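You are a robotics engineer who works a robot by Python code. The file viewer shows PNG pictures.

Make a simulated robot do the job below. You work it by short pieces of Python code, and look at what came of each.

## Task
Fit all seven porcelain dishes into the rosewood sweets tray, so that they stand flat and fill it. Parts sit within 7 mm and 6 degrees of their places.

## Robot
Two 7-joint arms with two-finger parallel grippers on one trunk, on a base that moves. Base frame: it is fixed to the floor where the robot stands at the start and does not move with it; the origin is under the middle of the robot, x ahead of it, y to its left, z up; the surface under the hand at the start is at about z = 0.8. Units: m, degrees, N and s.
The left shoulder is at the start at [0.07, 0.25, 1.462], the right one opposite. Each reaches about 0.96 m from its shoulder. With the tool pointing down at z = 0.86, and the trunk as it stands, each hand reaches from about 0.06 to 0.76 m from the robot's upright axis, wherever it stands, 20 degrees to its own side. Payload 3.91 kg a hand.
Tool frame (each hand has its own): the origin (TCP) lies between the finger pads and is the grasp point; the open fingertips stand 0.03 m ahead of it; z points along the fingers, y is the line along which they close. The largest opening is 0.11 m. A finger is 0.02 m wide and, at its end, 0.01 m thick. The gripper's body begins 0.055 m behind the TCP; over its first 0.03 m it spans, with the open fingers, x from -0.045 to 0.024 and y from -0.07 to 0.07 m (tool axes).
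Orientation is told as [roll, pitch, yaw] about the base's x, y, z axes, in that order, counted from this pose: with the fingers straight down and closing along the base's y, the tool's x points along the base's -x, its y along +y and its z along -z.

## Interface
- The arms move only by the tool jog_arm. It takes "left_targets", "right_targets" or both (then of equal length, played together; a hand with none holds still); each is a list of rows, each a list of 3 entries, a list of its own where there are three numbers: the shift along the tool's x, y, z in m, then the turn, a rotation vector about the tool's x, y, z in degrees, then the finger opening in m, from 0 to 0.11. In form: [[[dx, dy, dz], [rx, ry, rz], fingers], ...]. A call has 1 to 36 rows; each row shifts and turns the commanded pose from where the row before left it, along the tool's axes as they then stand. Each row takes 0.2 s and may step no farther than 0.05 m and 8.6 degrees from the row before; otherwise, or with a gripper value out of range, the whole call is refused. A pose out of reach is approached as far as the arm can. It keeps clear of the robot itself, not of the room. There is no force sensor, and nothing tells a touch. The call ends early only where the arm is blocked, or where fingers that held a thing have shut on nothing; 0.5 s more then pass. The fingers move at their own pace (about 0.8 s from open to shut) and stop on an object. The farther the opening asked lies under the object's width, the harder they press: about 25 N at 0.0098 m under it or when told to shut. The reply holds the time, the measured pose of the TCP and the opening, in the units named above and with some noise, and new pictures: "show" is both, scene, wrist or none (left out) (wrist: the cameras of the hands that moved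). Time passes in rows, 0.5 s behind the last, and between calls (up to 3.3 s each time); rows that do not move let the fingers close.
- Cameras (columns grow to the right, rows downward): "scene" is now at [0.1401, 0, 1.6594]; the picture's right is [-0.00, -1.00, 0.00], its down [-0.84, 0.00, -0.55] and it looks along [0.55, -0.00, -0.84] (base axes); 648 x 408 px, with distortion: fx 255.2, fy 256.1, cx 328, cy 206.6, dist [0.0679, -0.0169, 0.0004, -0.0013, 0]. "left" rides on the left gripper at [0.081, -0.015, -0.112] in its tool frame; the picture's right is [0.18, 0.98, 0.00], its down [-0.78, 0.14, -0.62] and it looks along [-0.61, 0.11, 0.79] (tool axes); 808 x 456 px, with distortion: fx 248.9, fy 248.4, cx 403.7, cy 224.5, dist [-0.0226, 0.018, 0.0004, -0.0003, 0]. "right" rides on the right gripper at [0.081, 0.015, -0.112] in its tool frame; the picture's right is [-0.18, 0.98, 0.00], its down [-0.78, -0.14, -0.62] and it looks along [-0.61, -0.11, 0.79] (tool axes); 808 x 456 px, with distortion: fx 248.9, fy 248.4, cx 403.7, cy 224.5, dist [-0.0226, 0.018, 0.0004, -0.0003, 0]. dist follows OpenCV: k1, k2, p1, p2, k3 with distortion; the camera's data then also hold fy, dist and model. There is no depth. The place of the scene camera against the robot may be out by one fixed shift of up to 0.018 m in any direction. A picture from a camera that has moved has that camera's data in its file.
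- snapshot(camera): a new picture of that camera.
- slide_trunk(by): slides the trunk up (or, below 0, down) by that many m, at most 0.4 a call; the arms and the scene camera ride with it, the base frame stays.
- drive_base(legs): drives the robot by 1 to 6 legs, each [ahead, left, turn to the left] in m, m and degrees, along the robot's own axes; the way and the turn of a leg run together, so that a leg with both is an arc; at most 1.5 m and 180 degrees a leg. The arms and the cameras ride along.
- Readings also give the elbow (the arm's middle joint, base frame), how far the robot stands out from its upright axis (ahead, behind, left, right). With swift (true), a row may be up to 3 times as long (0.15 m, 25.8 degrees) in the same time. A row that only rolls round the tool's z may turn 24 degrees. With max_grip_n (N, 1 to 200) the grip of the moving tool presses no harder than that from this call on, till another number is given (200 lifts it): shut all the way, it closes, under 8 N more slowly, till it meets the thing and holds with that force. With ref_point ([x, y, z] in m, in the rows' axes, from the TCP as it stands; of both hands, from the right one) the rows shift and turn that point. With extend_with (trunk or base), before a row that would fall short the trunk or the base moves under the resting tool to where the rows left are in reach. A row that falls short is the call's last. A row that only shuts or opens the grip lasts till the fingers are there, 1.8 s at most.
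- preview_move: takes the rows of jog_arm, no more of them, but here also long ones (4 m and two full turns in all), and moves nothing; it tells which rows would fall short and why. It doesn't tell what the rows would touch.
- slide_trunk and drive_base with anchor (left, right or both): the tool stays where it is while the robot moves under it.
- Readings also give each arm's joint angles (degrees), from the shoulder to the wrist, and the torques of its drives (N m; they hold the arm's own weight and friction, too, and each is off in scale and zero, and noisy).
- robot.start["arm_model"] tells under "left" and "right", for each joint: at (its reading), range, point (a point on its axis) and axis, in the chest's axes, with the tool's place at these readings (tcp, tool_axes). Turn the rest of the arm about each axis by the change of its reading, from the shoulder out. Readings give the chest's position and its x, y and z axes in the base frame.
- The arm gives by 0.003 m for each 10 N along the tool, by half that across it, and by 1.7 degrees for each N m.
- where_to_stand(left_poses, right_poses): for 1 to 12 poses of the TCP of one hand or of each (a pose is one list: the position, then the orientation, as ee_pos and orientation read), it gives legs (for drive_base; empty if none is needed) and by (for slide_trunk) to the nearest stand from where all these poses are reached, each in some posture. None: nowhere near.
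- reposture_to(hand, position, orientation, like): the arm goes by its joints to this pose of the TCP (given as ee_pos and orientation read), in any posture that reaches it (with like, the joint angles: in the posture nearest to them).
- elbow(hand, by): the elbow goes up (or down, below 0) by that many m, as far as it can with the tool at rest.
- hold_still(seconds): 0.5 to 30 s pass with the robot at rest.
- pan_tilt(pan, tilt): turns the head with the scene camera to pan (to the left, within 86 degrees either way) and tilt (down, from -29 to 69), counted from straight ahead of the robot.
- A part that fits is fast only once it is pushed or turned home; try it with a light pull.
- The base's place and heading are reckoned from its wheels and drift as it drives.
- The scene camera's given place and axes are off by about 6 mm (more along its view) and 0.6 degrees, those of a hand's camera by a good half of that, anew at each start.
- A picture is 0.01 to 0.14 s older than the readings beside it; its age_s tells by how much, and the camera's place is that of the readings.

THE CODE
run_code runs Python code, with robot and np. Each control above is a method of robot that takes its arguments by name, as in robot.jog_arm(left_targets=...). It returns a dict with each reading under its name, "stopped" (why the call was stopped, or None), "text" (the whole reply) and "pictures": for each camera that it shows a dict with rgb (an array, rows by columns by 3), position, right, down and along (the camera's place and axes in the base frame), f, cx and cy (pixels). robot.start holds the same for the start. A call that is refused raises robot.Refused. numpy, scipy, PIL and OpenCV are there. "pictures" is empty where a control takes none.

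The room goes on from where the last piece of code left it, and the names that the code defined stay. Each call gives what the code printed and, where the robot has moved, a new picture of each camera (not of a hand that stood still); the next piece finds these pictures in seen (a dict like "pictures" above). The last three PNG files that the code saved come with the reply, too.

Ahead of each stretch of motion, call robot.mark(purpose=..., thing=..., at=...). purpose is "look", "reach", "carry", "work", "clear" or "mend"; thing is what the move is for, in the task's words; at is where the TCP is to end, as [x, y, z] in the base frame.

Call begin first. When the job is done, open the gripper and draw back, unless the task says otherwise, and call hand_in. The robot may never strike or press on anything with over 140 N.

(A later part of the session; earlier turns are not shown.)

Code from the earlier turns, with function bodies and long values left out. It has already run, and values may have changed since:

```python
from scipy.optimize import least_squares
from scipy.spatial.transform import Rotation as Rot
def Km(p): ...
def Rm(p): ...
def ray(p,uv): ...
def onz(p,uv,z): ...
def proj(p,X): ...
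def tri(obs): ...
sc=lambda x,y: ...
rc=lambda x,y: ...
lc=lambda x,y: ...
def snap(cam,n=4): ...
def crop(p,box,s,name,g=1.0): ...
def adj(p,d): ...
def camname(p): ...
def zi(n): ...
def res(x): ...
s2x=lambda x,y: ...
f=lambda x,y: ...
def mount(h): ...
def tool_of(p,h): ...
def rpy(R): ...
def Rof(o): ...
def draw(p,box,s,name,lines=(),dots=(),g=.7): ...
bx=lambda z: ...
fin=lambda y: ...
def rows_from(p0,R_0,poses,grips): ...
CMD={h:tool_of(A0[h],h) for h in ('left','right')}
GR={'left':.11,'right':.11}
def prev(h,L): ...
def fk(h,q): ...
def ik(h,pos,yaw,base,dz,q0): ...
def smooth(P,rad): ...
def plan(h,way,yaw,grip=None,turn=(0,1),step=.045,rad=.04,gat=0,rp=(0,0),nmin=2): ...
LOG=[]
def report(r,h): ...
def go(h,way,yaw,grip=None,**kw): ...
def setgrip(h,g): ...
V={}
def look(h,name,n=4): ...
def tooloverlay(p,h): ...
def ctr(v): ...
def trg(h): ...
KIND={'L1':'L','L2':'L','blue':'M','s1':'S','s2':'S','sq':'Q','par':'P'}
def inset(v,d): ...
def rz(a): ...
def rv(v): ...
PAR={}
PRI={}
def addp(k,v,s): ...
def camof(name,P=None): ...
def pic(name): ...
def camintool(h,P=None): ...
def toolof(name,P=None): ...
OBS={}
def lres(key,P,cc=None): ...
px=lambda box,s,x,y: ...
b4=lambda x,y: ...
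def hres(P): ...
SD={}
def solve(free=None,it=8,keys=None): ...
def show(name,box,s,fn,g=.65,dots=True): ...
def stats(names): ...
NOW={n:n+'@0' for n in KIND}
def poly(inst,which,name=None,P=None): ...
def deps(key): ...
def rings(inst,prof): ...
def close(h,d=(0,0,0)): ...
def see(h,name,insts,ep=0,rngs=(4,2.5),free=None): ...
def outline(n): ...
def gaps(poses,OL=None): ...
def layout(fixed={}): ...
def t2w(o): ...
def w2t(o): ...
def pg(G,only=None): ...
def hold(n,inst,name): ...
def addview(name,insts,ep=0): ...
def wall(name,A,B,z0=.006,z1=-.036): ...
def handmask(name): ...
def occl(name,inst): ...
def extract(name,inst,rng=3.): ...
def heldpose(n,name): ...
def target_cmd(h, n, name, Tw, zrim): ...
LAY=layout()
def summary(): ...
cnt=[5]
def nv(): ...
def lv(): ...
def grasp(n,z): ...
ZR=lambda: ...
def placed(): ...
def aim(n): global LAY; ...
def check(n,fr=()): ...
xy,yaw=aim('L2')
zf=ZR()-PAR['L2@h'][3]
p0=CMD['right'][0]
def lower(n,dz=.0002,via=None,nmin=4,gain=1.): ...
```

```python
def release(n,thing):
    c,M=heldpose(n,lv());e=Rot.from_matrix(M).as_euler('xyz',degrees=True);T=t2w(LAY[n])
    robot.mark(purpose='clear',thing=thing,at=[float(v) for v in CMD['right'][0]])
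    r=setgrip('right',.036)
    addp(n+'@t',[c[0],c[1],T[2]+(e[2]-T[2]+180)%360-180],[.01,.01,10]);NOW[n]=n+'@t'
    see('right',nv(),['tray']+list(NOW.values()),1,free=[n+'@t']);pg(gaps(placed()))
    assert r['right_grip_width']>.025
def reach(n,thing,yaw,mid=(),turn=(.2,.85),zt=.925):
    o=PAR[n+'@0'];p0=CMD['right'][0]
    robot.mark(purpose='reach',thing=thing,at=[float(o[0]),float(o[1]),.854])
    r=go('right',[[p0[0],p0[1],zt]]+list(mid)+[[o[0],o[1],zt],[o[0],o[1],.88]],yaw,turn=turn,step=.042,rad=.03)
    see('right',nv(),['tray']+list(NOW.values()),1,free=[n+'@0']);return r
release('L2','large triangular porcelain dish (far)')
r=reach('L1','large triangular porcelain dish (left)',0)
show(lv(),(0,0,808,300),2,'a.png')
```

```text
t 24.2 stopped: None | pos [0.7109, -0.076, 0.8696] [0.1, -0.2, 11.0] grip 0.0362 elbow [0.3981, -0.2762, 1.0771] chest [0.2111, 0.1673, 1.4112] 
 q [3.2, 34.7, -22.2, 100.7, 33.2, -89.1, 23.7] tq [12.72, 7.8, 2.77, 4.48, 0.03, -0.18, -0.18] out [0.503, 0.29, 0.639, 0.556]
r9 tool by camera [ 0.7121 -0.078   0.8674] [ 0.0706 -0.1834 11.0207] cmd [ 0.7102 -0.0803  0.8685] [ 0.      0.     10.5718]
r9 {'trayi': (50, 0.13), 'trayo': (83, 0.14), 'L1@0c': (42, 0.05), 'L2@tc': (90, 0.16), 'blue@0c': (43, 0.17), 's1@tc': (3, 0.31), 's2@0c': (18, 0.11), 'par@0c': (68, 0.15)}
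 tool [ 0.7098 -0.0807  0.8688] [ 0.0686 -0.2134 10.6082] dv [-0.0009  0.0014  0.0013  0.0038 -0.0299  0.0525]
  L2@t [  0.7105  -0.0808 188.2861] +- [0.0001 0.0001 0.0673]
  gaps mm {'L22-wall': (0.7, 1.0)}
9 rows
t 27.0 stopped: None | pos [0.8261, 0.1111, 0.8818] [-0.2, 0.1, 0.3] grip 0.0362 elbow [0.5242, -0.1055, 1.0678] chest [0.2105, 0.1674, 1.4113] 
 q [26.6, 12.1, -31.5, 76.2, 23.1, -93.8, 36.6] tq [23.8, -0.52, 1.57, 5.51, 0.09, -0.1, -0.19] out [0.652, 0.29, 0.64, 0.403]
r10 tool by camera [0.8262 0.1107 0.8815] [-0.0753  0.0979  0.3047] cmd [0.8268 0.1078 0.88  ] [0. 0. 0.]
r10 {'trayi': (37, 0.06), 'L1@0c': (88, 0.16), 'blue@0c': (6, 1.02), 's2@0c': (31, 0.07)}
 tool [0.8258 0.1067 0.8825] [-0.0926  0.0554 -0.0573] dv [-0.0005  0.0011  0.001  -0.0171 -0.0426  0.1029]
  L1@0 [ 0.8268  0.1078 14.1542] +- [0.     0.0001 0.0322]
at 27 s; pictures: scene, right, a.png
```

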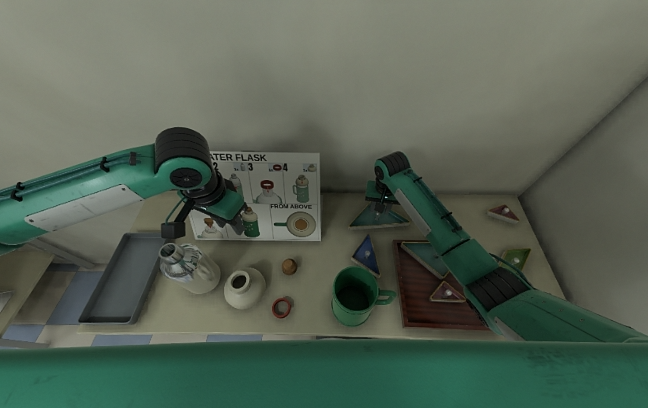

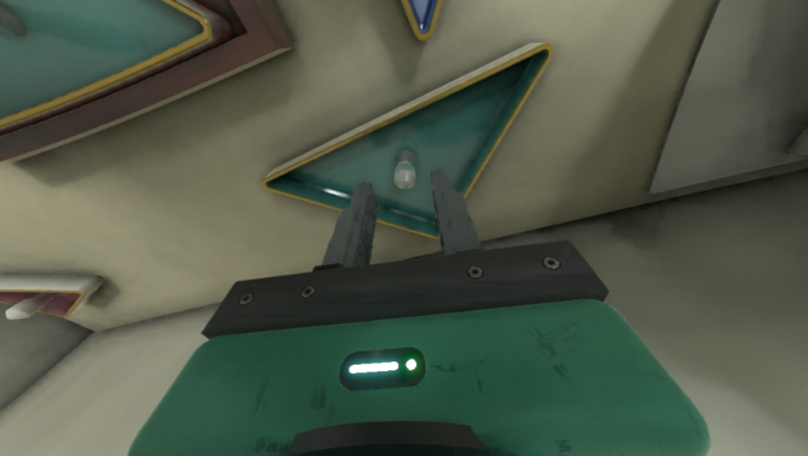

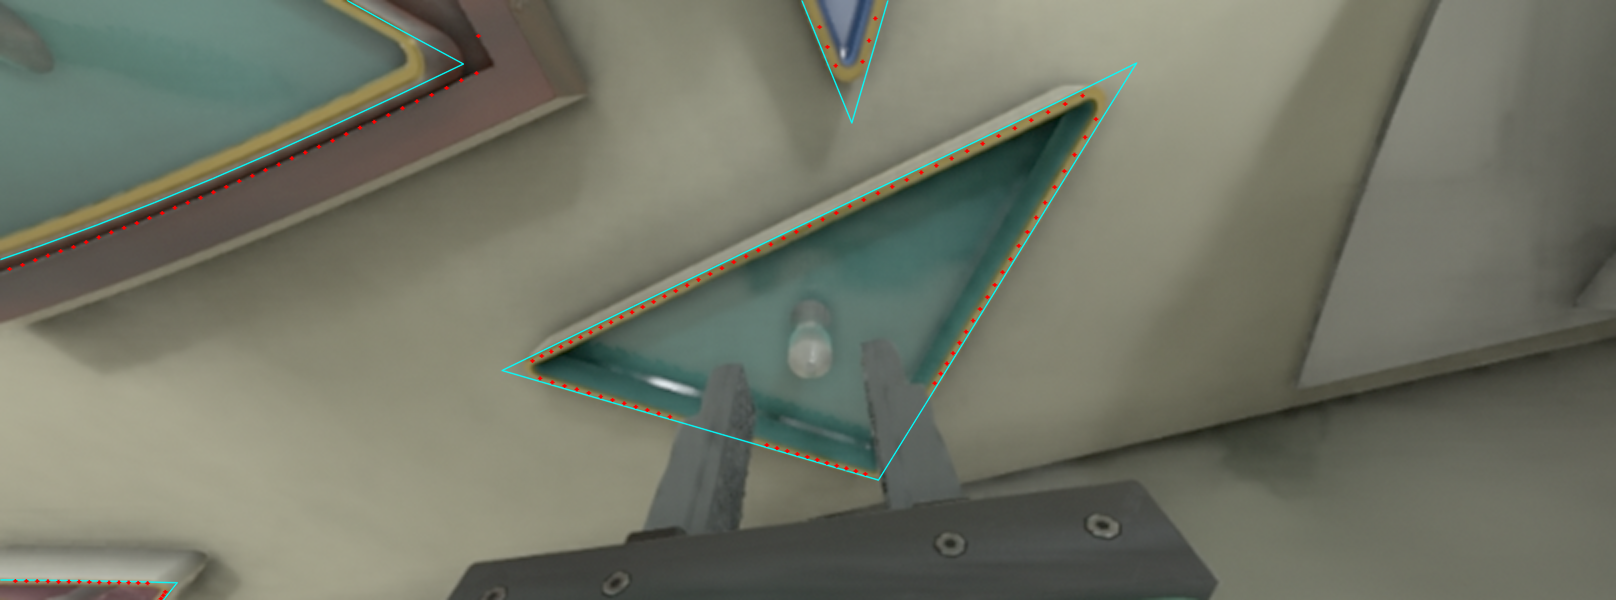

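```python
show('r10',(0,0,300,170),5,'a.png')
show('r9',(400,130,620,260),7,'b.png')
addp('L2@t2',PAR['L2@t'],[.01,.01,10]);NOW['L2']='L2@t2';V['r10']['insts']=['tray']+list(NOW.values())
for rng in (8,3):
    extract('r10','L2@t2',rng);solve(free=['L2@t2'],it=6);print(PAR['L2@t2'],SD['L2@t2'])
stats(['r10'])
LOG[-1]['left_grip_width']
see('left','l10',['tray']+list(NOW.values()),1)
show('l10',(0,100,300,300),5,'c.png')
```

```text
[  0.7095  -0.0824 188.3408] [0.0001 0.0005 0.0719]
[  0.7095  -0.0823 188.3321] [0.0001 0.0005 0.0742]
r10 {'trayi': (37, 0.06), 'L1@0c': (88, 0.16), 'blue@0c': (6, 1.02), 's2@0c': (31, 0.07), 'L2@t2c': (30, 0.06)}
l10 tool by camera [0.5787 0.4608 1.1107] [  0.104   -0.0009 -14.7975] cmd [0.5827 0.4549 1.11  ] [  0.   0. -15.]
l10 {'trayi': (36, 0.1), 'trayo': (57, 0.1), 'L1@0c': (46, 0.07), 'L2@t2c': (106, 0.32), 'blue@0c': (62, 0.25), 's1@tc': (12, 0.12), 's2@0c': (35, 0.23), 'par@0c': (35, 0.29)}
 tool [0.5818 0.4574 1.1109] [  0.157   -0.0035 -15.2423] dv [ 0.0001 -0.0003  0.0001  0.0506 -0.016   0.0202]
at 27 s; pictures: a.png, b.png, c.png
```

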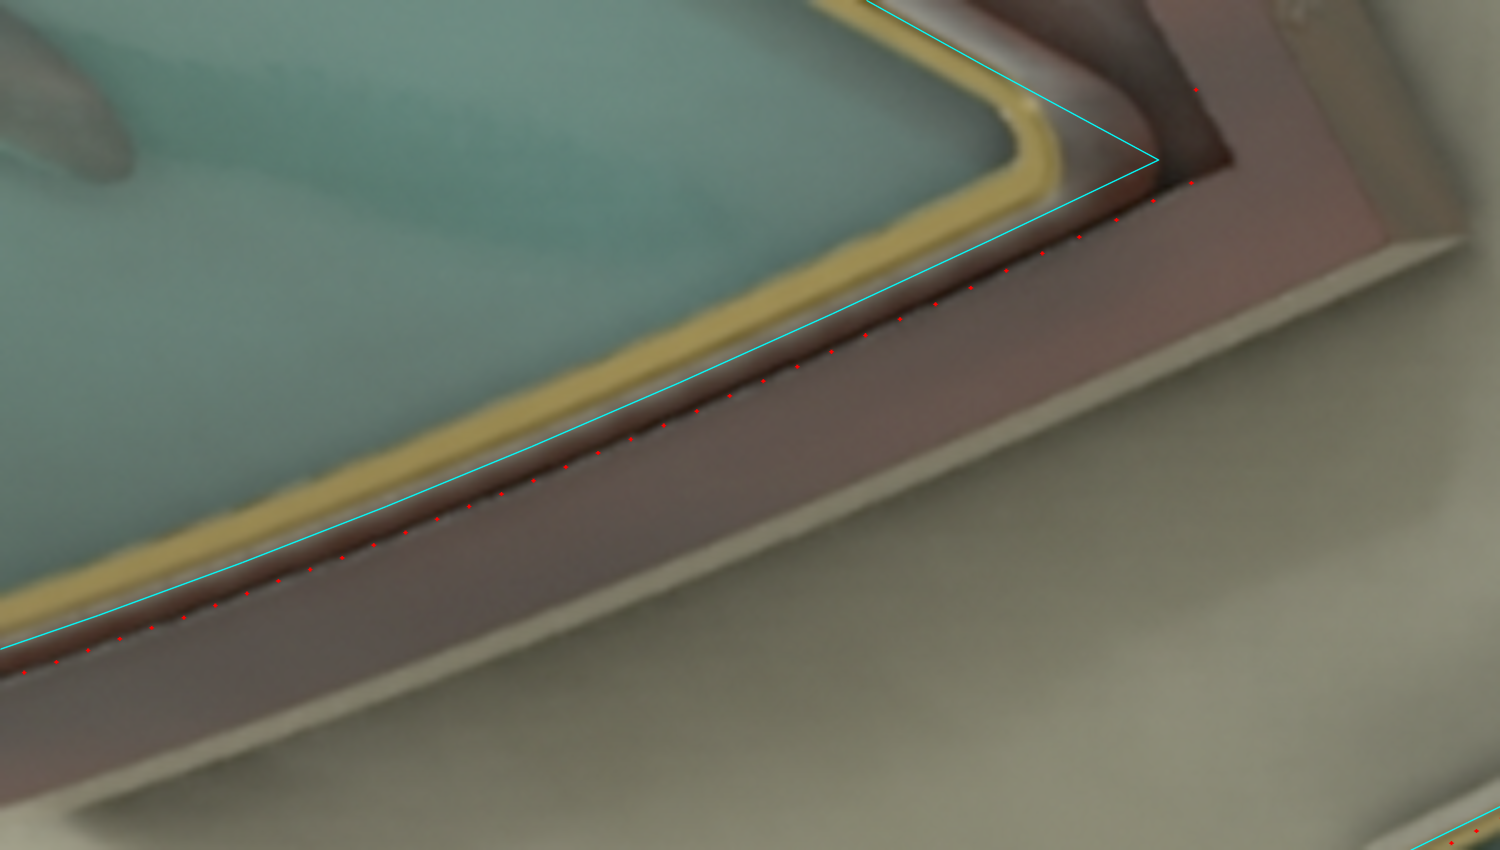

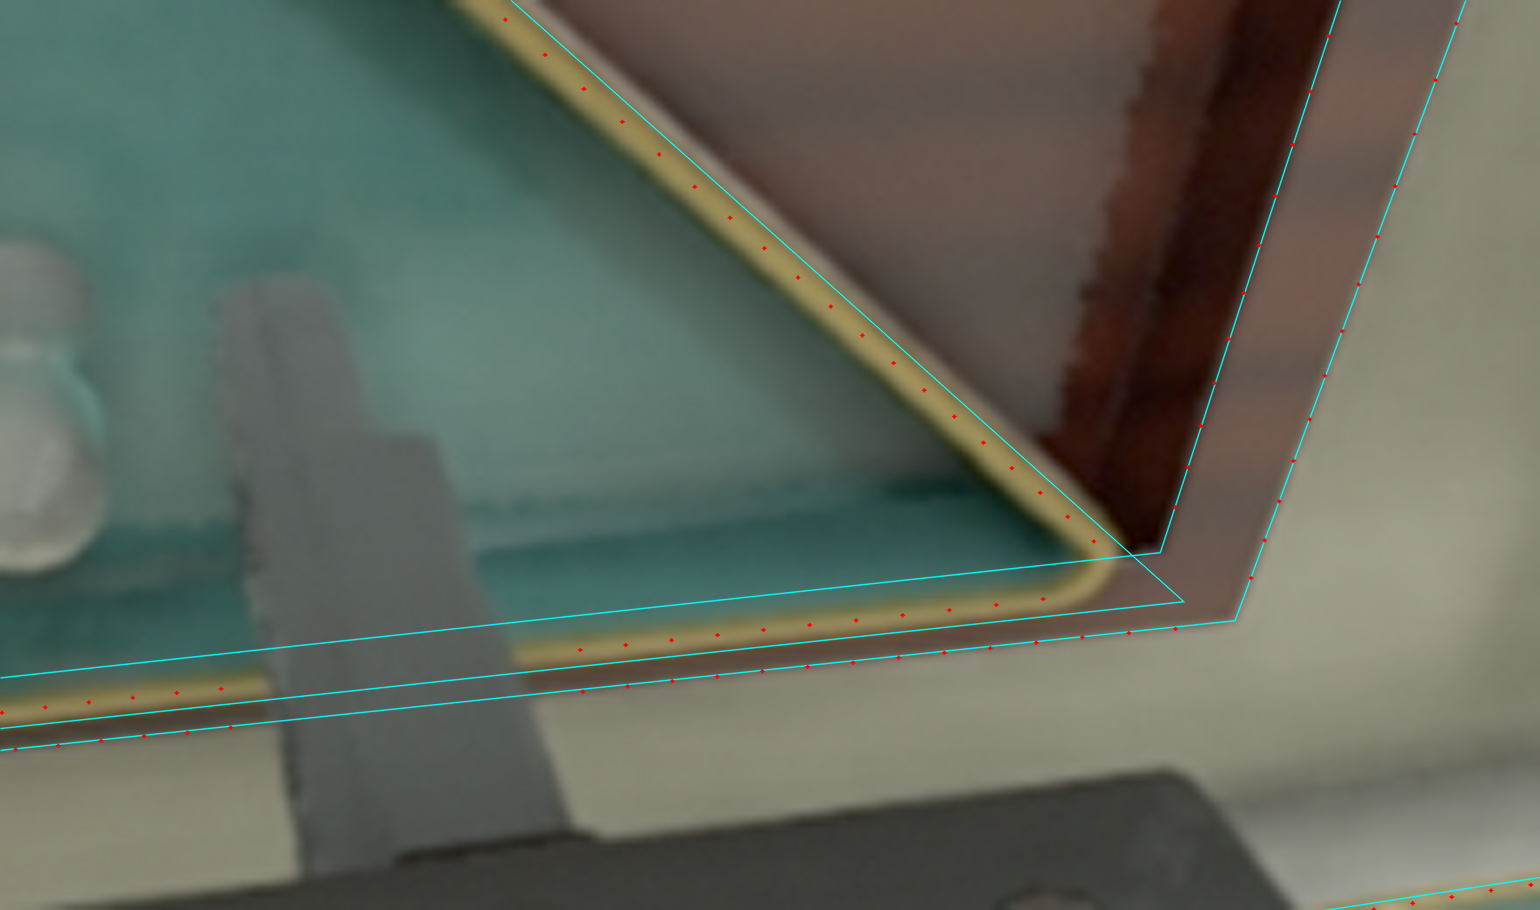

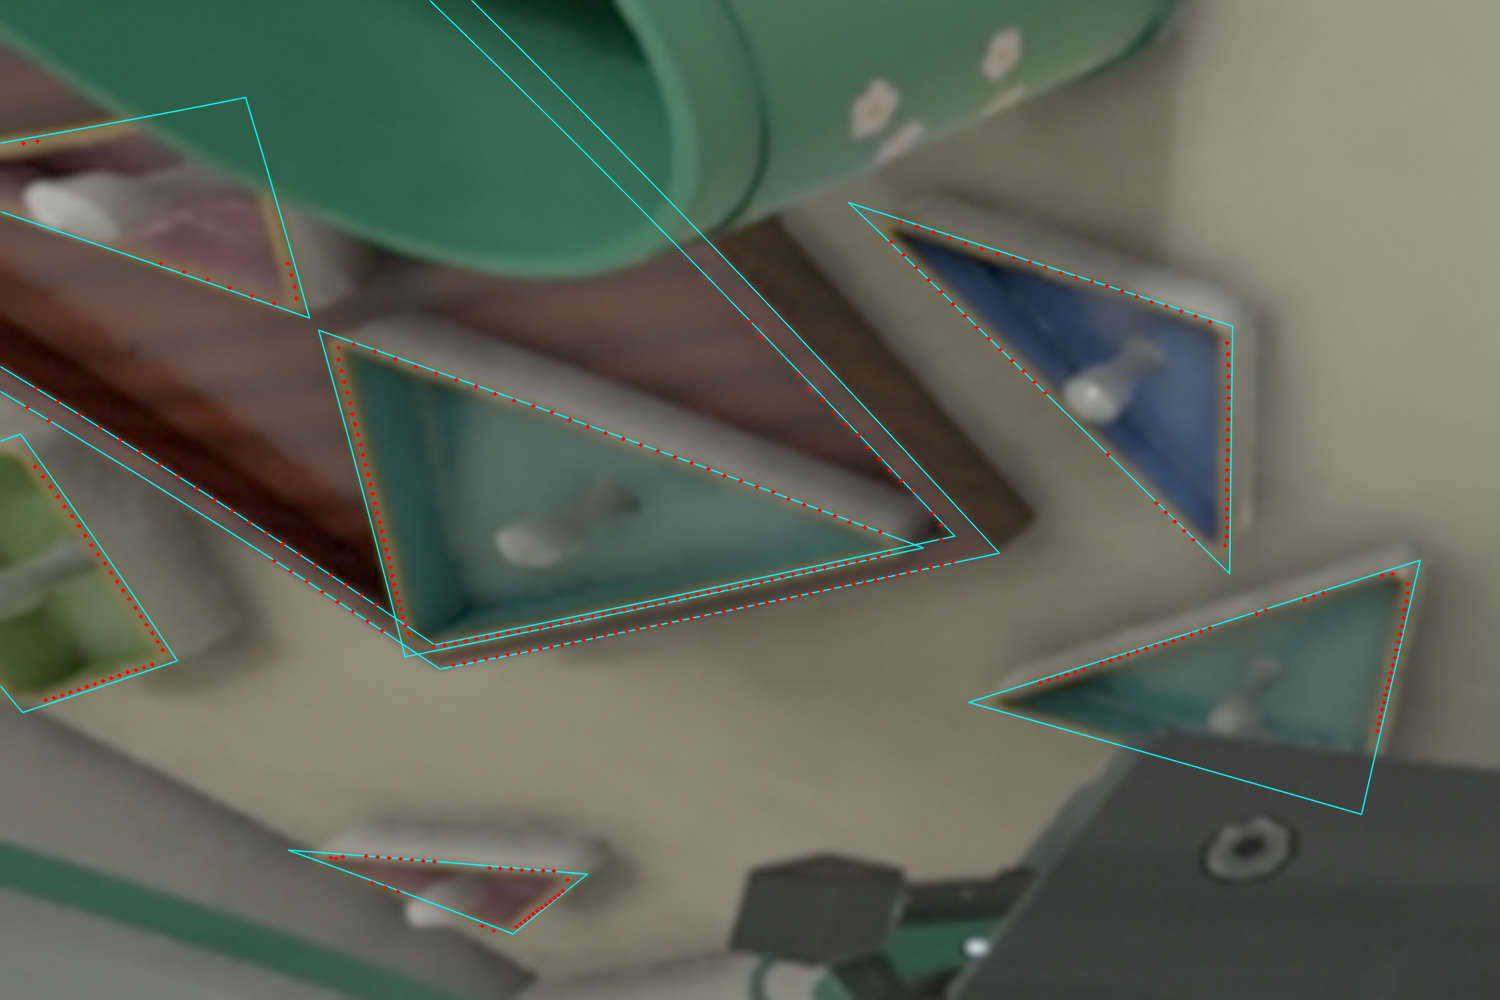

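```python
for n in ('r10','l10'):
    OBS[(n,'L2@t','c')]=OBS.pop((n,'L2@t2','c'));V[n]['insts']=[i.replace('@t2','@t') for i in V[n]['insts']]
NOW['L2']='L2@t';PAR.pop('L2@t2')
KK={}
for k in ['L','M','S','Q','P','i','o']: addp('b'+k,0,.5)
def lres(key,P,cc=None):
    name,inst,which=key;i,n,_=OBS[key];t,R=cc or camof(name,P);Pw=poly(inst,which,name,P)
    def f(Pw):
        C=(Pw-t)@R;l=np.cross(C,np.roll(C,-1,0));l/=np.linalg.norm(l[:,:2],axis=1)[:,None];return (l[i]*n).sum(1)*250
    r=f(Pw)
    if KK.get(key,(None,))[0] is not n: KK[key]=(n,np.abs(f(np.c_[inset(Pw[:,:2],.001),Pw[:,2]])-r))
    b=P['b'+(which if inst=='tray' else KIND[inst.split('@')[0]])][0]
    return r+b*(np.exp(-(KK[key][1]/.9)**2) if which=='c' else 1)
def deps(key):
    name,inst,which=key;d={'m'+V[name]['cam'],'v'+name,'ep%d'%V[name].get('ep',0),inst}
    return d|({'t'+which,'zt','b'+which} if inst=='tray' else {'d'+KIND[inst.split('@')[0]],'b'+KIND[inst.split('@')[0]],'zr','tf'})
for k in PRI:
    if k[0]=='v': PRI[k]=(np.zeros(6),np.array([.0009]*3+[.08]*3))
    if k.endswith('@h'): PRI[k][1][3]=.0006
def addview(name,insts,ep=0):
    V[name]['insts']=list(insts);V[name]['ep']=ep;addp('v'+name,np.zeros(6),[.0009]*3+[.08]*3)
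def refit(names=None,rng=2.5):
    solve(it=4)
    for n in names or [n for n in V if n[0]!='s']:
        for i in V[n]['insts']: extract(n,i,rng)
    solve(it=4);summary()
import time;t0=time.time();refit();print(time.time()-t0);stats([n for n in V if n[0]!='s']);pg(gaps(placed()));LAY=layout(placed());pg(gaps(LAY))
```

```text
{'zr': 822.96, 'zt': 828.22, 'ti': 117.23, 'to': 127.82, 'tf': 14.78, 'dL': 2.74, 'dM': 2.62, 'dS': 2.56, 'dQ': 2.48, 'dP': 2.64, 'bL': -522.77, 'bM': -636.67, 'bS': -338.99, 'bQ': -228.17, 'bP': -169.93, 'bi': 260.93, 'bo': 185.76}
mleft [ 0.0009 -0.0017  0.0012 -0.4656  0.3354 -0.0755]
mright [ 0.0003  0.0006  0.0012 -0.1012  0.1465 -0.0661]
ep1 [-0.0002 -0.0002 -0.3834]
tray [ 0.6334 -0.0917  8.2063]
L1@0 [ 0.827   0.108  14.2253]
L2@t [  0.7102  -0.0809 188.3197]
blue@0 [  0.6771   0.1318 108.1787]
s1@t [ 0.593  -0.0973  7.7358]
s2@0 [  0.9105  -0.313  -15.597 ]
sq@0 [ 0.5803 -0.3385 16.0849]
par@0 [  0.73    -0.305  -29.8181]
5.128989934921265
l1 {'trayi': (99, 0.11), 'trayo': (68, 0.08), 'L1@0c': (58, 0.06), 'L2@0c': (66, 0.12), 'blue@0c': (59, 0.04), 's1@0c': (48, 0.04), 's2@0c': (39, 0.08)}
r1 {'trayi': (101, 0.14), 'trayo': (62, 0.08), 'L1@0c': (106, 0.08), 'blue@0c': (43, 0.07), 'sq@0o': (64, 0.09), 'par@0c': (72, 0.05)}
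l2 {'trayi': (8, 0.09), 'blue@0c': (20, 0.05), 's1@0c': (40, 0.06), 'par@0c': (21, 0.08)}
l0 {'trayi': (111, 0.1), 'trayo': (75, 0.07), 'L1@0c': (52, 0.06), 'L2@0c': (61, 0.12), 'blue@0c': (72, 0.04), 's1@0c': (48, 0.03), 's2@0c': (38, 0.09), 'par@0c': (35, 0.04)}
r0 {'trayi': (113, 0.13), 'trayo': (55, 0.11), 'L1@0c': (98, 0.1), 'L2@0c': (15, 0.27), 'blue@0c': (71, 0.09), 's2@0c': (26, 0.08), 'sq@0o': (64, 0.08), 'par@0c': (72, 0.07)}
l3 {'s1@0c': (25, 0.15)}
l4 {'s1@1c': (27, 0.13)}
l5 {'trayi': (101, 0.07), 'trayo': (89, 0.06), 'L1@0c': (66, 0.09), 'blue@0c': (27, 0.11), 's1@hc': (27, 0.09), 'sq@0o': (25, 0.26)}
l6 {'trayi': (96, 0.07), 'trayo': (86, 0.07), 'L1@0c': (60, 0.09), 'blue@0c': (15, 0.05), 's1@hc': (27, 0.06), 'sq@0o': (23, 0.18)}
r2 {'trayi': (71, 0.16), 'trayo': (36, 0.08), 'sq@0o': (64, 0.07), 'par@0c': (72, 0.07), 'L1@0c': (97, 0.12), 's1@t0c': (24, 0.09)}
l7 {'trayi': (96, 0.06), 'trayo': (84, 0.07), 'L1@0c': (60, 0.08), 'L2@0c': (4, 0.1), 'blue@0c': (12, 0.1), 's1@hc': (27, 0.07), 'sq@0o': (22, 0.12)}
l8 {'trayi': (96, 0.06), 'trayo': (84, 0.07), 'L1@0c': (59, 0.09), 'L2@0c': (4, 0.09), 'blue@0c': (12, 0.04), 's1@tc': (27, 0.12), 'sq@0o': (22, 0.17)}
r3 {'trayi': (101, 0.11), 'trayo': (61, 0.06), 'L1@0c': (105, 0.09), 'blue@0c': (43, 0.07), 's1@tc': (48, 0.19), 'sq@0o': (64, 0.11), 'par@0c': (72, 0.07)}
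r4 {'trayi': (7, 0.16), 'trayo': (3, 0.1), 'L1@0c': (106, 0.05), 'L2@0c': (106, 0.09), 's2@0c': (44, 0.04), 'par@0c': (18, 0.03)}
l9 {'trayi': (83, 0.09), 'trayo': (36, 0.07), 'L1@0c': (64, 0.07), 'L2@0c': (50, 0.1), 'blue@0c': (55, 0.09), 's1@tc': (10, 0.13), 's2@0c': (33, 0.11), 'par@0c': (36, 0.05)}
r5 {'L1@0c': (35, 0.09), 'L2@0c': (90, 0.05), 's2@0c': (43, 0.07)}
r6 {'L1@0c': (25, 0.09), 'L2@1c': (92, 0.06), 's2@0c': (43, 0.07)}
r7 {'trayi': (52, 0.05), 'trayo': (51, 0.07), 'L1@0c': (42, 0.06), 'L2@hc': (92, 0.07), 'blue@0c': (54, 0.07), 's1@tc': (4, 0.09), 's2@0c': (16, 0.13), 'par@0c': (72, 0.07)}
r8 {'trayi': (50, 0.07), 'trayo': (86, 0.06), 'L1@0c': (42, 0.06), 'L2@hc': (92, 0.06), 'blue@0c': (43, 0.07), 's1@tc': (3, 0.01), 's2@0c': (17, 0.1), 'par@0c': (68, 0.07)}
r9 {'trayi': (50, 0.07), 'trayo': (83, 0.06), 'L1@0c': (42, 0.07), 'L2@tc': (90, 0.05), 'blue@0c': (43, 0.09), 's1@tc': (3, 0.13), 's2@0c': (17, 0.12), 'par@0c': (69, 0.07)}
r10 {'trayi': (36, 0.1), 'L1@0c': (86, 0.08), 'L2@tc': (31, 0.04), 'blue@0c': (5, 0.23), 's2@0c': (30, 0.07)}
l10 {'trayi': (35, 0.08), 'trayo': (61, 0.07), 'L1@0c': (48, 0.08), 'L2@tc': (106, 0.17), 'blue@0c': (63, 0.14), 's1@tc': (10, 0.07), 's2@0c': (36, 0.12), 'par@0c': (36, 0.08)}
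  gaps mm {'L22-wall': (1.9, 2.4)}
  gaps mm {'L21-L1': (2.2, 2.3), 'L20-sq': (2.2, 2.4), 'L20-s2': (2.4, 2.5), 'L22-wall': (1.9, 2.4), 's10-L1': (4.3, 3.7), 's11-sq': (2.8, 2.3), 's12-par': (1.9, 0.9), 'L11-par': (2.3, 2.3), 'L12-wall': (1.9, 2.2), 'blue2-sq': (2.3, 2.3), 'blue2-par': (2.4, 2.2), 'blue0-wall': (2.1, 2.1), 'blue1-wall': (2.1, 2.1), 'sq1-s2': (2.5, 2.5), 's22-wall': (2.3, 2.3), 'par0-wall': (1.1, 1.4)}
at 27 s; pictures: none, as the robot has not moved
```

```python
grasp('L1',.8525)
assert .011<LOG[-1]['right_grip_width']<.018
def carry(n,thing,mid=(),off=(0,0),hov=.0265,zt=.927,turn=(.15,.85)):
    xy,yaw=aim(n);xy=xy+rz(PAR['tray'][2])[:2,:2]@np.array(off);zf=ZR()-PAR[n+'@h'][3];p0=CMD['right'][0]
    robot.mark(purpose='carry',thing=thing,at=[float(xy[0]),float(xy[1]),float(zf)])
    r=go('right',[[p0[0],p0[1],zt]]+list(mid)+[[xy[0],xy[1],zt],[xy[0],xy[1],zf+hov]],yaw,turn=turn,step=.038,rad=.028)
    check(n);return r
r=carry('L1','large triangular porcelain dish (left)',turn=(.2,.85))
show(lv(),(0,0,808,300),2,'a.png')
```

```text
t 28.5 stopped: None | pos [0.8253, 0.1133, 0.8497] [-0.1, -0.2, 0.2] grip 0.0145 elbow [0.5168, -0.1027, 1.0664] chest [0.2104, 0.1675, 1.4113] 
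 q [26.2, 11.2, -32.1, 71.6, 22.1, -89.2, 35.7] tq [24.24, -0.37, 1.54, 5.34, -0.06, 0.03, -0.13] out [0.651, 0.29, 0.64, 0.397]
r11 tool by camera [0.8274 0.1113 0.8495] [-0.2133 -0.1852  0.2644] cmd [0.8273 0.1085 0.8515] [0. 0. 0.]
r11 {'trayi': (24, 0.11), 'L1@1c': (88, 0.09), 'L2@tc': (17, 0.06), 'blue@0c': (4, 0.1), 's2@0c': (21, 0.12)}
 tool [0.8263 0.1081 0.8505] [-0.2005 -0.1812 -0.0221] dv [-0.0011  0.0011  0.001   0.0128  0.0041  0.097 ]
  L1@1 [ 0.8268  0.1079 14.2733] +- [0.0001 0.0002 0.0609]
held [ 0.0004 -0.0001 14.2954 -0.0276  0.2005  0.1812]
16 rows
t 32.7 stopped: None | pos [0.6448, -0.1659, 0.8908] [-0.2, 0.1, 84.3] grip 0.0145 elbow [0.3928, -0.407, 1.2167] chest [0.2101, 0.1662, 1.4118] 
 q [-2.0, 61.8, -34.2, 111.0, 48.0, -71.3, -37.4] tq [9.56, 13.56, 4.38, 3.38, -0.05, -0.19, -0.07] out [0.469, 0.29, 0.638, 0.684]
r12 tool by camera [ 0.645  -0.1654  0.8904] [-0.1716  0.2327 84.2219] cmd [ 0.6443 -0.169   0.8918] [ 0.      0.     84.0016]
r12 {'trayi': (74, 0.21), 'trayo': (54, 0.08), 'L1@hc': (88, 0.1), 'L2@tc': (12, 0.08), 's1@tc': (14, 0.21), 'par@0c': (27, 0.17)}
 tool [ 0.6432 -0.1696  0.8905] [-0.2072  0.2629 83.9599] dv [ 0.0002 -0.0011  0.0001 -0.0336 -0.0324  0.1216]
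  L1@h [ 0.0003 -0.     14.3239 -0.0276  0.2053  0.4366] +- [0.0001 0.0003 0.0988 0.0002 0.2558 0.2491]
 off its place: mm [-1.1471 -0.7426] deg -0.012923286319079352 tilt [0.1712 0.6782] above floor mm 25.19779677926792
  gaps mm {'L21-L1': (3.6, 3.6), 's10-L1': (4.0, 3.4), 'L12-wall': (1.2, 1.5)}
at 33 s; pictures: scene, right, a.png
```

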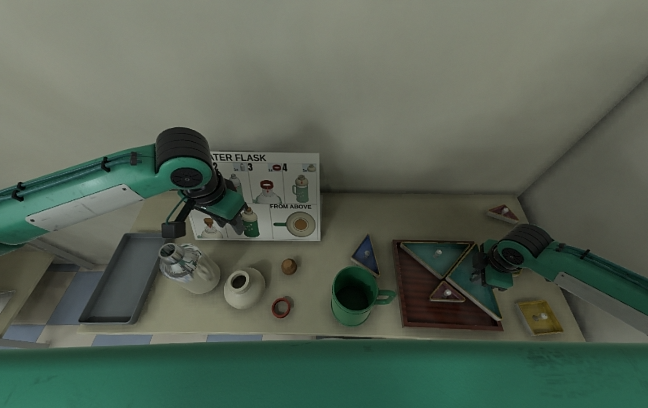

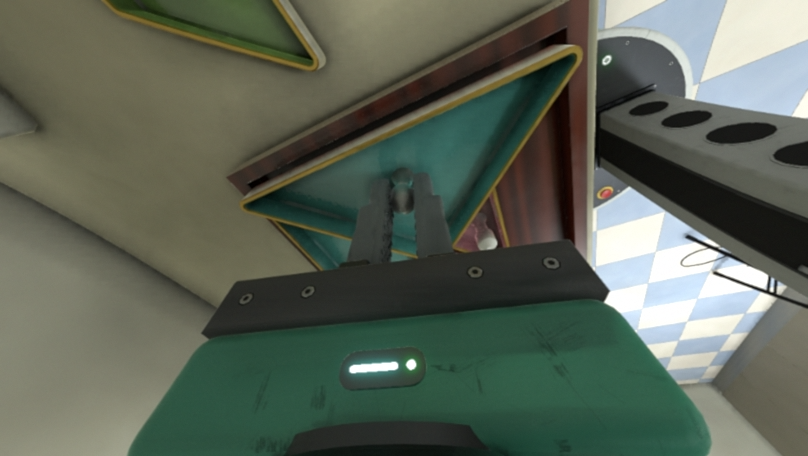

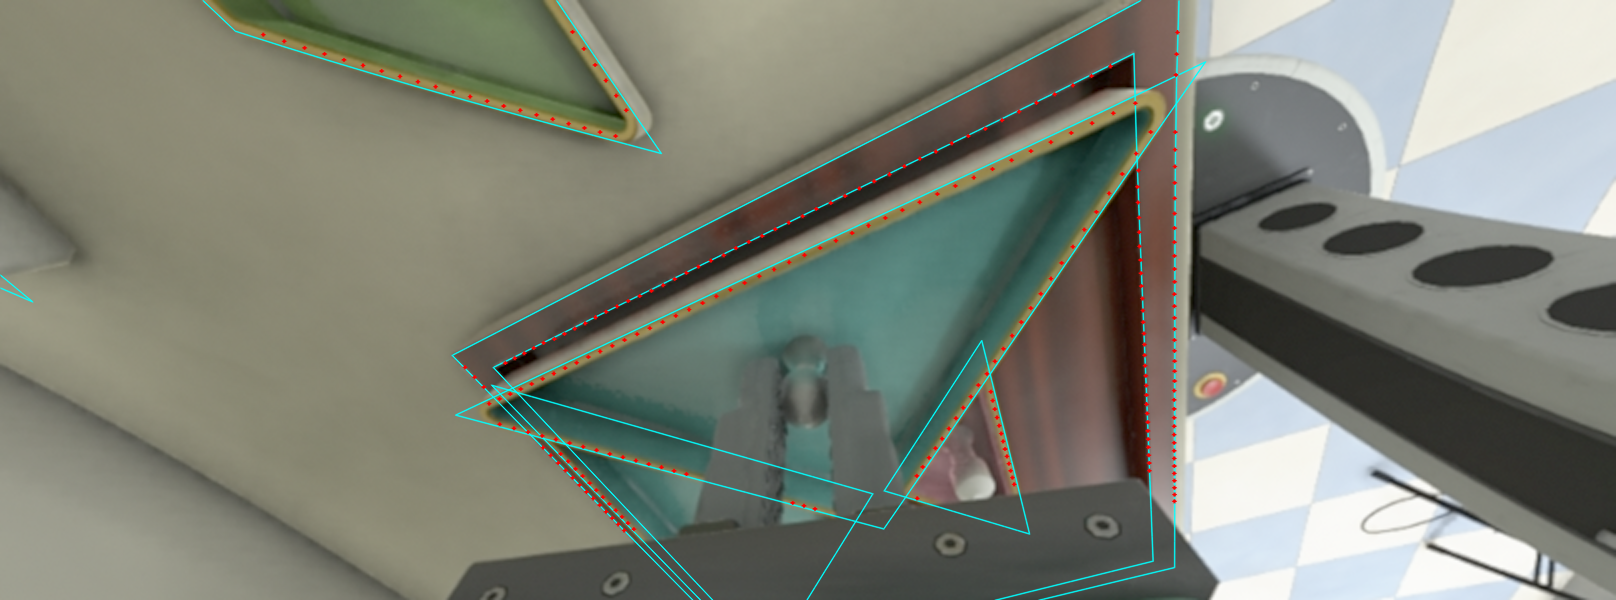

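```python
def vline(obs):
    A=[];b=[]
    for p,uv in obs:
        d=ray(p,uv)[0];n=np.array([d[1],-d[0]]);n/=np.linalg.norm(n);A.append(n);b.append(n@p['position'][:2])
    X=np.linalg.lstsq(np.array(A),np.array(b),rcond=None)[0];return X,np.array(A)@X-b
Xc,rr=vline([(pic('r4'),[100,279]),(pic('r4'),[10,350]),(pic('r5'),[80,333]),(pic('r5'),[10,395]),(pic('s0'),s2x(880,160)),(pic('s0'),s2x(940,20)),(pic('r10'),[30,358])]);print('corner',Xc,rr)
wn=np.array([-np.sin(np.radians(8)),np.cos(np.radians(8))])
print('base to wall',wn@([.207,.165]-Xc),'elbow to wall',wn@([.393,-.408]-Xc),'floor pts',wn@([.6279,-.4593]-Xc),wn@([.31,-.497]-Xc))
Rb_=rz(10);ob=np.array([.211,.166,1.4115])
def sim(q,poses,wts=np.ones(7)):
    q=np.array(q,float);out=[]
    for pos,R in poses:
        pc=Rb_.T@(pos-ob)+[-.005,0,.002];Rc=Rb_.T@R
        for _ in range(5):
            t,Rq,P_=fk('right',q);J=np.zeros((6,7))
            for j in range(7):
                d=q.copy();d[j]+=.01;t2,R2,_p=fk('right',d);J[:,j]=np.r_[t2-t,Rot.from_matrix(R2@Rq.T).as_rotvec()]/.01
            q+=wts*(np.linalg.pinv(J*wts)@np.r_[pc-t,Rot.from_matrix(Rc@Rq.T).as_rotvec()])
        out.append(Rb_@fk('right',q)[2][3]+ob)
    return q,np.array(out)
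def simpath(q,p0,y0,way,y1,**kw):
    sv=CMD['right'];CMD['right']=(np.array(p0),Rof([0,0,y0]));poses,_=plan('right',way,y1,**kw);CMD['right']=sv
    q,E=sim(q,poses);print(q.round(),E[-1].round(3),'min wall dist',((E[:,:2]-Xc)@wn).min().round(3));return q
simpath([26.2,11.2,-32.1,71.6,22.1,-89.2,35.7],[.827,.108,.8515],0,[[.827,.108,.927],[.644,-.169,.927],[.644,-.169,.892]],84,turn=(.2,.85))
simpath([29.7,27.5,-24.6,60.7,35.2,-82.2,7.5],[.9,-.123,.853],8,[[.9,-.123,.915],[.71,-.081,.915],[.71,-.081,.886]],10.5)
simpath([3.2,34.7,-22.2,100.7,33.2,-89.1,23.7],[.71,-.08,.8685],10.5,[[.71,-.08,.925],[.827,.108,.925],[.827,.108,.88]],0)
```

```text
corner [ 1.0018 -0.3873] [ 0.003   0.0066  0.0029  0.0046  0.0018 -0.0058 -0.0138]
base to wall 0.6575780938981618 elbow to wall 0.0642682937306698 floor pts -0.01922421961129214 -0.012314197007644558
[ -3.  61. -32. 111.  49. -72. -38.] [ 0.385 -0.408  1.21 ] min wall dist 0.06
[  3.  36. -22. 103.  34. -92.  25.] [ 0.396 -0.286  1.084] min wall dist 0.182
[ 27.  12. -32.  76.  23. -93.  37.] [ 0.52  -0.108  1.069] min wall dist 0.187
at 33 s; pictures: none, as the robot has not moved
```

```python
def swivel(q,dz):
    q=np.array(q,float);t0,R_0,P_=fk('right',q);z=P_[3][2]+dz
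    def r(x):
        t,R,Pp=fk('right',x);return np.r_[(t-t0)*1000,Rot.from_matrix(R.T@R_0).as_rotvec(degrees=True)*5,(Pp[3][2]-z)*1000]
    return least_squares(r,q).x
seq=[([.73,-.305,.853],20),([.551,-.132,.868],-32),([.58,-.3385,.853],-20),([.625,-.034,.868],17),([.91,-.313,.853],25),([.677,.013,.868],-41),([.677,.132,.853],50),([.545,-.026,.868],85)]
for dz in (0,-.06,-.11):
    q=swivel(LOG[-1]['right_joint angles'],dz);print('dz',dz,q.round())
    q=simpath(q,[.644,-.169,.892],84,[[.645,-.168,.866]],84);p,y=[.645,-.168,.866],84
    for p1,y1 in seq:
        q=simpath(q,p,y,[[p[0],p[1],.925],[p1[0],p1[1],.925],p1],y1,turn=(.08,.8));p,y=p1,y1
```

```text
dz 0 [ -2.  62. -34. 111.  48. -71. -37.]
[ -2.  59. -35. 107.  47. -70. -39.] [ 0.387 -0.4    1.198] min wall dist 0.069
[ -0.  57. -21.  84.  56. -69.  -3.] [ 0.393 -0.391  1.186] min wall dist 0.051
[-24.  47. -17. 119.  32. -78.  75.] [ 0.277 -0.371  1.152] min wall dist 0.056
[-37.  66.  -4. 101.  57. -54.  44.] [ 0.298 -0.443  1.269] min wall dist 0.032
[  2.  43. -39. 112.  34. -85.  36.] [ 0.393 -0.323  1.111] min wall dist 0.02
[ 37.  40. -34.  41.  54. -72. -28.] [ 0.559 -0.281  1.173] min wall dist 0.102
[  6.  30. -34. 104.  29. -92.  87.] [ 0.407 -0.247  1.064] min wall dist 0.124
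[ 26.  27. -63.  95.  36. -86.  17.] [ 0.516 -0.202  1.09 ] min wall dist 0.202
[ 17.  55. -71. 120.  33. -74.  -8.] [ 0.449 -0.366  1.178] min wall dist 0.09
dz -0.06 [-12.  50. -16. 111.  42. -81. -47.]
[-11.  48. -18. 107.  41. -79. -49.] [ 0.337 -0.365  1.143] min wall dist 0.111
[ -4.  42.   0.  84.  42. -82. -14.] [ 0.362 -0.332  1.113] min wall dist 0.105
[-28.  19.   4. 119.  19. -92.  48.] [ 0.188 -0.227  1.068] min wall dist 0.133
[-30.  34.  21. 101.  39. -81.  19.] [ 0.212 -0.319  1.117] min wall dist 0.168
[ -8.  28. -20. 112.  23. -93.  20.] [ 0.32  -0.252  1.056] min wall dist 0.159
[ 34.  35. -16.  41.  39. -76. -32.] [ 0.554 -0.258  1.149] min wall dist 0.158
[ -2.  13. -14. 104.  12. -99.  68.] [ 0.342 -0.151  1.021] min wall dist 0.168
[ 16.  20. -47.  95.  25. -92.   6.] [ 0.456 -0.17   1.05 ] min wall dist 0.287
[  0.  49. -50. 120.  30. -81. -19.] [ 0.384 -0.354  1.138] min wall dist 0.112
dz -0.11 [-15.  38.  -5. 111.  35. -89. -58.]
[-14.  37.  -6. 107.  34. -87. -59.] [ 0.302 -0.316  1.097] min wall dist 0.165
[ -3.  30.  13.  84.  30. -89. -24.] [ 0.357 -0.27   1.068] min wall dist 0.162
[-24.   1.  16. 119.   7. -96.  28.] [ 0.177 -0.107  1.039] min wall dist 0.201
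[-22.  19.  33. 101.  27. -91.   4.] [ 0.222 -0.227  1.057] min wall dist 0.259
[-12.  13.  -7. 112.  12. -98.   5.] [ 0.276 -0.167  1.026] min wall dist 0.253
[ 33.  30.  -2.  41.  27. -79. -37.] [ 0.555 -0.232  1.134] min wall dist 0.201
[  -4.   -2.   -1.  104.   -2. -101.   51.] [ 0.311 -0.054  1.012] min wall dist 0.204
[  8.  11. -33.  95.  14. -96.  -6.] [ 0.402 -0.122  1.024] min wall dist 0.346
[-12.  39. -33. 120.  24. -87. -32.] [ 0.312 -0.316  1.097] min wall dist 0.161
at 33 s; pictures: none, as the robot has not moved
```

```python
r=robot.elbow(hand='right',by=-.10);LOG.append(r);report(r,'right')
check('L1');solve(it=3);summary();LAY=layout(placed())
c,M=heldpose('L1',lv());e=Rot.from_matrix(M).as_euler('xyz',degrees=True);print(c,e);pg(gaps({**placed(),'L1':w2t(np.r_[c[:2],e[2]])}));pg(gaps(LAY));stats([lv()])
```

```text
t 34.1 stopped: None | pos [0.6433, -0.1642, 0.8906] [-0.2, 0.2, 84.3] grip 0.0145 elbow [0.3113, -0.3371, 1.1148] chest [0.2099, 0.1664, 1.4117] 
 q [-14.4, 40.9, -7.1, 111.1, 36.5, -87.5, -55.1] tq [5.62, 10.87, 4.0, 5.15, 0.05, -0.14, -0.1] out [0.469, 0.29, 0.638, 0.594]
r13 tool by camera [ 0.6445 -0.1656  0.8899] [-0.2588  0.1614 84.3243] cmd [ 0.6443 -0.169   0.8918] [ 0.      0.     84.0016]
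r13 {'trayi': (73, 0.21), 'trayo': (55, 0.15), 'L1@hc': (88, 0.11), 'L2@tc': (12, 0.05), 's1@tc': (14, 0.11), 'par@0c': (27, 0.12)}
 tool [ 0.6427 -0.169   0.8902] [-0.2592  0.2181 83.9569] dv [ 0.0001 -0.0002  0.0004 -0.0565  0.0051  0.0161]
  L1@h [ 0.0003 -0.0001 14.3489 -0.0275  0.2269  0.4807] +- [0.0001 0.0002 0.085  0.0002 0.235  0.1953]
 off its place: mm [-1.585  -0.0606] deg 0.008717853470159298 tilt [0.1419 0.685 ] above floor mm 24.95290878176104
  gaps mm {'L21-L1': (3.4, 3.4), 's10-L1': (3.2, 2.6), 'L12-wall': (1.8, 2.2)}
{'zr': 822.88, 'zt': 828.18, 'ti': 117.19, 'to': 127.77, 'tf': 14.77, 'dL': 2.75, 'dM': 2.62, 'dS': 2.58, 'dQ': 2.49, 'dP': 2.66, 'bL': -521.51, 'bM': -634.47, 'bS': -346.8, 'bQ': -229.28, 'bP': -184.84, 'bi': 253.88, 'bo': 178.98}
mleft [ 0.0009 -0.0018  0.0011 -0.4648  0.3284 -0.0693]
mright [ 0.0003  0.0005  0.0012 -0.0867  0.1383 -0.0651]
ep1 [-0.0003 -0.0003 -0.364 ]
tray [ 0.6332 -0.0917  8.201 ]
L1@h [ 0.0002 -0.0001 14.3436 -0.0275  0.2263  0.4943]
L2@t [  0.71    -0.0809 188.3151]
blue@0 [  0.677    0.1318 108.1688]
s1@t [ 0.5929 -0.0972  7.7665]
s2@0 [  0.9103  -0.3131 -15.6016]
sq@0 [ 0.5801 -0.3384 16.0785]
par@0 [  0.7298  -0.305  -29.8216]
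[ 0.6427 -0.1688  0.8626] [ 0.1525  0.6861 98.2864]
  gaps mm {'L21-L1': (3.4, 3.4), 'L22-wall': (1.9, 2.4), 's10-L1': (3.2, 2.6), 'L12-wall': (1.8, 2.1)}
  gaps mm {'L21-L1': (2.2, 2.3), 'L20-sq': (2.2, 2.3), 'L20-s2': (2.4, 2.5), 'L22-wall': (1.9, 2.4), 's10-L1': (4.3, 3.6), 's11-sq': (2.8, 2.3), 's12-par': (1.9, 1.0), 'L11-par': (2.3, 2.3), 'L12-wall': (1.9, 2.2), 'blue2-sq': (2.3, 2.3), 'blue2-par': (2.4, 2.2), 'blue0-wall': (2.1, 2.1), 'blue1-wall': (2.1, 2.1), 'sq1-s2': (2.5, 2.5), 's22-wall': (2.3, 2.3), 'par0-wall': (1.2, 1.4)}
r13 {'trayi': (73, 0.21), 'trayo': (55, 0.13), 'L1@hc': (88, 0.11), 'L2@tc': (12, 0.05), 's1@tc': (14, 0.04), 'par@0c': (27, 0.08)}
at 34 s; pictures: scene
```

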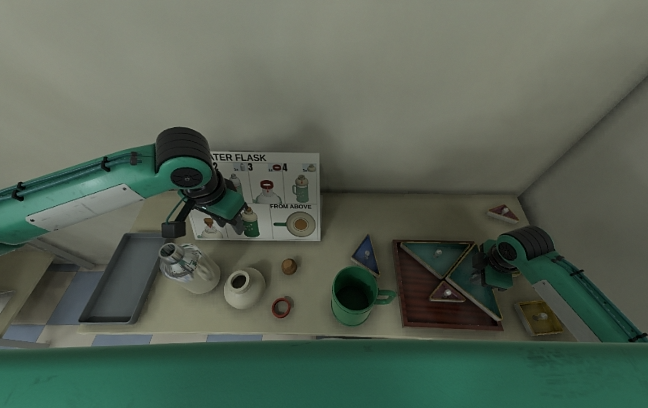

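```python
r=lower('L1',dz=.0003,gain=.8)
check('L1')
show(lv(),(0,0,808,300),2,'a.png')
```

```text
dish now [ 0.6427 -0.1688  0.8626] [ 0.1525  0.6861 98.2864] shift mm [  1.508   -0.0383 -24.6762] turn [ 0.701  -0.052   0.0059]
4 rows
t 35.4 stopped: None | pos [0.6466, -0.1665, 0.8657] [-0.2, 0.2, 84.3] grip 0.0145 elbow [0.3097, -0.3211, 1.1066] chest [0.2097, 0.1664, 1.4121] 
 q [-13.8, 39.3, -8.2, 107.3, 34.9, -84.9, -56.8] tq [6.42, 10.59, 3.24, 4.5, -0.08, -0.16, -0.16] out [0.469, 0.29, 0.638, 0.584]
r14 tool by camera [ 0.6469 -0.1666  0.8663] [-0.2228  0.1315 84.2436] cmd [ 0.6455 -0.169   0.8671] [ 0.      0.     84.0073]
r14 {'trayi': (38, 0.15), 'trayo': (57, 0.23), 'L1@hc': (88, 0.14), 'L2@tc': (26, 0.77), 's1@tc': (20, 0.07), 'par@0c': (27, 0.1)}
 tool [ 0.6449 -0.1696  0.8661] [-0.1922  0.2119 83.9277] dv [ 0.0001  0.0003 -0.0001 -0.0769  0.0386  0.048 ]
  L1@h [ 0.0002 -0.0001 14.3646 -0.0276  0.2924  0.4932] +- [0.0001 0.0002 0.0779 0.0001 0.2202 0.1682]
 off its place: mm [ 0.607  -1.1243] deg 0.001548566410690455 tilt [0.272  0.6581] above floor mm 0.873121507070973
  gaps mm {'L21-L1': (2.6, 2.6), 's10-L1': (5.5, 4.9), 'L12-wall': (0.8, 1.1)}
at 35 s; pictures: scene, right, a.png
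```

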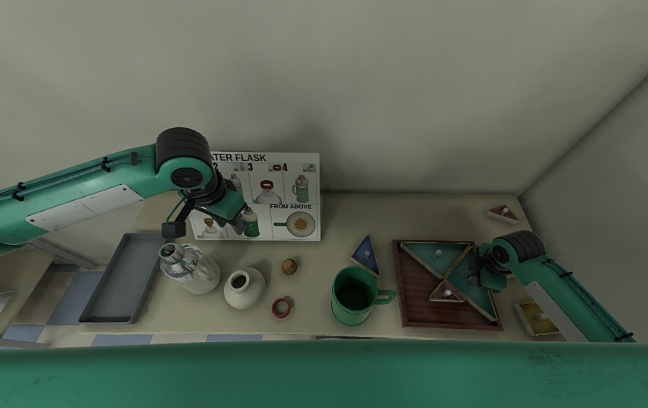

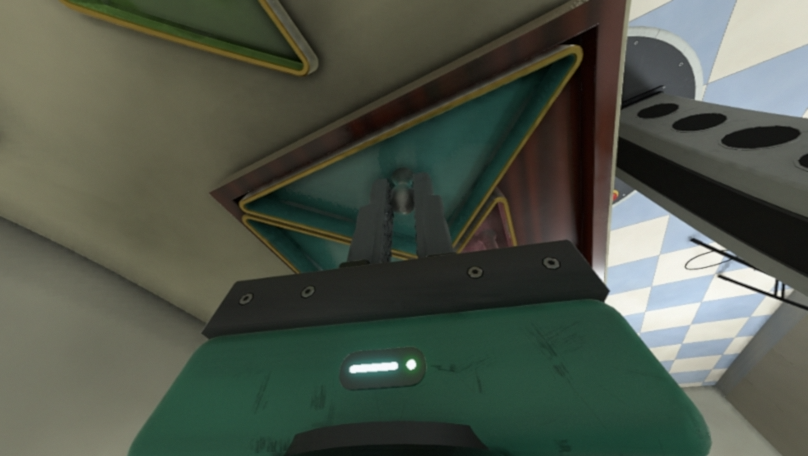

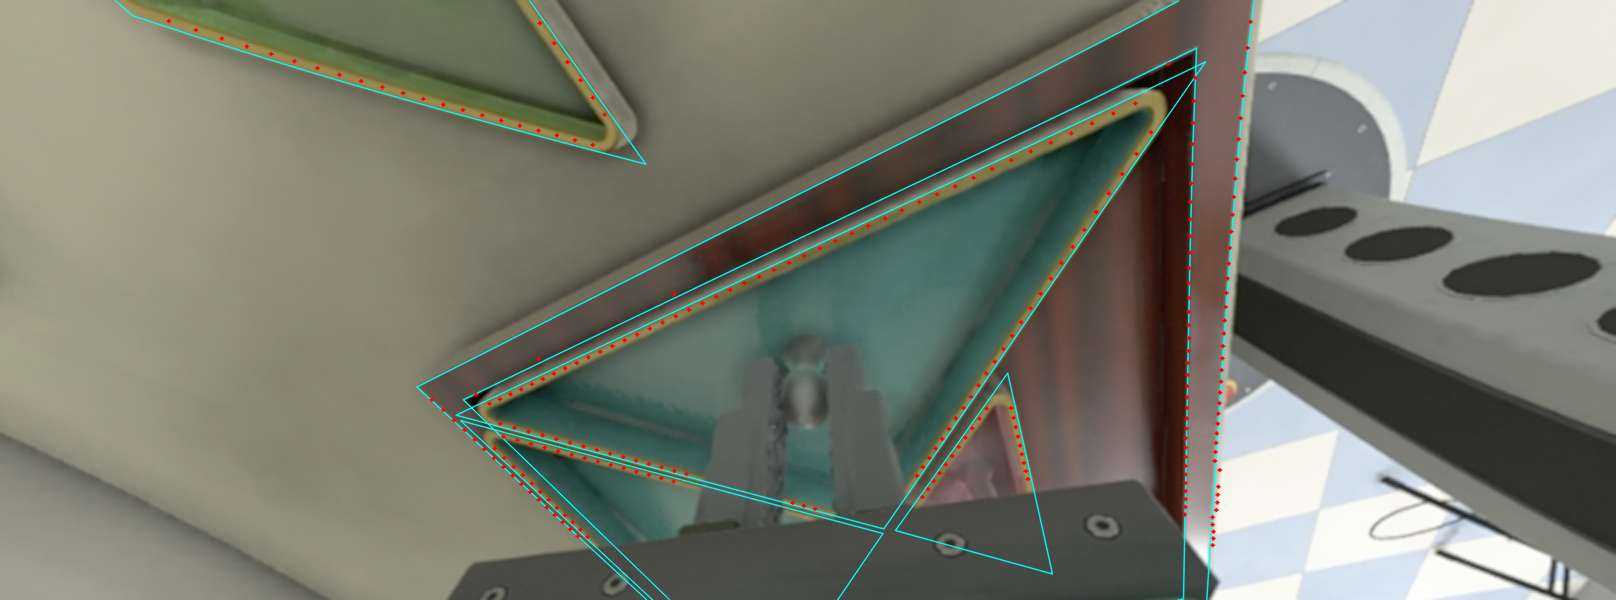

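```python
release('L1','large triangular porcelain dish (left)')
r=reach('par','parallelogram porcelain dish',25,turn=(.15,.9))
show(lv(),(0,0,808,300),2,'a.png')
```

```text
t 35.9 stopped: None | pos [0.6466, -0.1666, 0.866] [-0.2, 0.2, 84.3] grip 0.036 elbow [0.3123, -0.3251, 1.1078] chest [0.2098, 0.1656, 1.4137] 
 q [-13.7, 39.3, -8.2, 107.3, 35.0, -85.0, -56.8] tq [5.46, 10.56, 3.35, 4.26, -0.07, -0.18, -0.12] out [0.469, 0.29, 0.638, 0.584]
r15 tool by camera [ 0.6469 -0.1667  0.8666] [-0.1738  0.1309 84.2509] cmd [ 0.6455 -0.169   0.8671] [ 0.      0.     84.0073]
r15 {'trayi': (36, 0.16), 'trayo': (57, 0.23), 'L1@tc': (82, 0.16), 'L2@tc': (29, 0.69), 's1@tc': (14, 0.09), 'par@0c': (27, 0.12)}
 tool [ 0.6449 -0.1697  0.8664] [-0.1505  0.2131 83.9389] dv [ 0.0001  0.0003 -0.0001 -0.0795  0.0314  0.0519]
  L1@t [ 0.6449 -0.1697 98.2133] +- [0.0002 0.0001 0.0711]
  gaps mm {'L10-L2': (3.0, 2.7), 'L11-s1': (4.9, 5.4), 'L12-wall': (0.8, 0.8), 'L22-wall': (1.9, 2.4)}
11 rows
t 38.5 stopped: None | pos [0.7313, -0.3027, 0.8782] [-0.2, -0.1, 25.4] grip 0.036 elbow [0.3576, -0.2927, 1.0851] chest [0.2102, 0.1653, 1.4138] 
 q [-4.0, 34.2, 10.9, 88.1, 34.2, -90.2, -25.0] tq [8.93, 12.88, 3.01, 4.47, 0.0, -0.04, -0.12] out [0.48, 0.29, 0.638, 0.615]
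r16 tool by camera [ 0.7322 -0.3028  0.8789] [-0.129  -0.1892 25.202 ] cmd [ 0.7298 -0.305   0.88  ] [ 0.  0. 25.]
r16 {'trayi': (3, 0.28), 'trayo': (35, 0.07), 'L1@tc': (61, 0.1), 'L2@tc': (85, 0.09), 'par@0c': (58, 0.13)}
 tool [ 0.7297 -0.3064  0.8783] [-0.1872 -0.1849 24.8729] dv [ 0.0004  0.0001 -0.0006 -0.0545 -0.0209  0.0346]
  par@0 [  0.7298  -0.305  -29.8212] +- [0.     0.     0.0327]
at 39 s; pictures: scene, right, a.png
```

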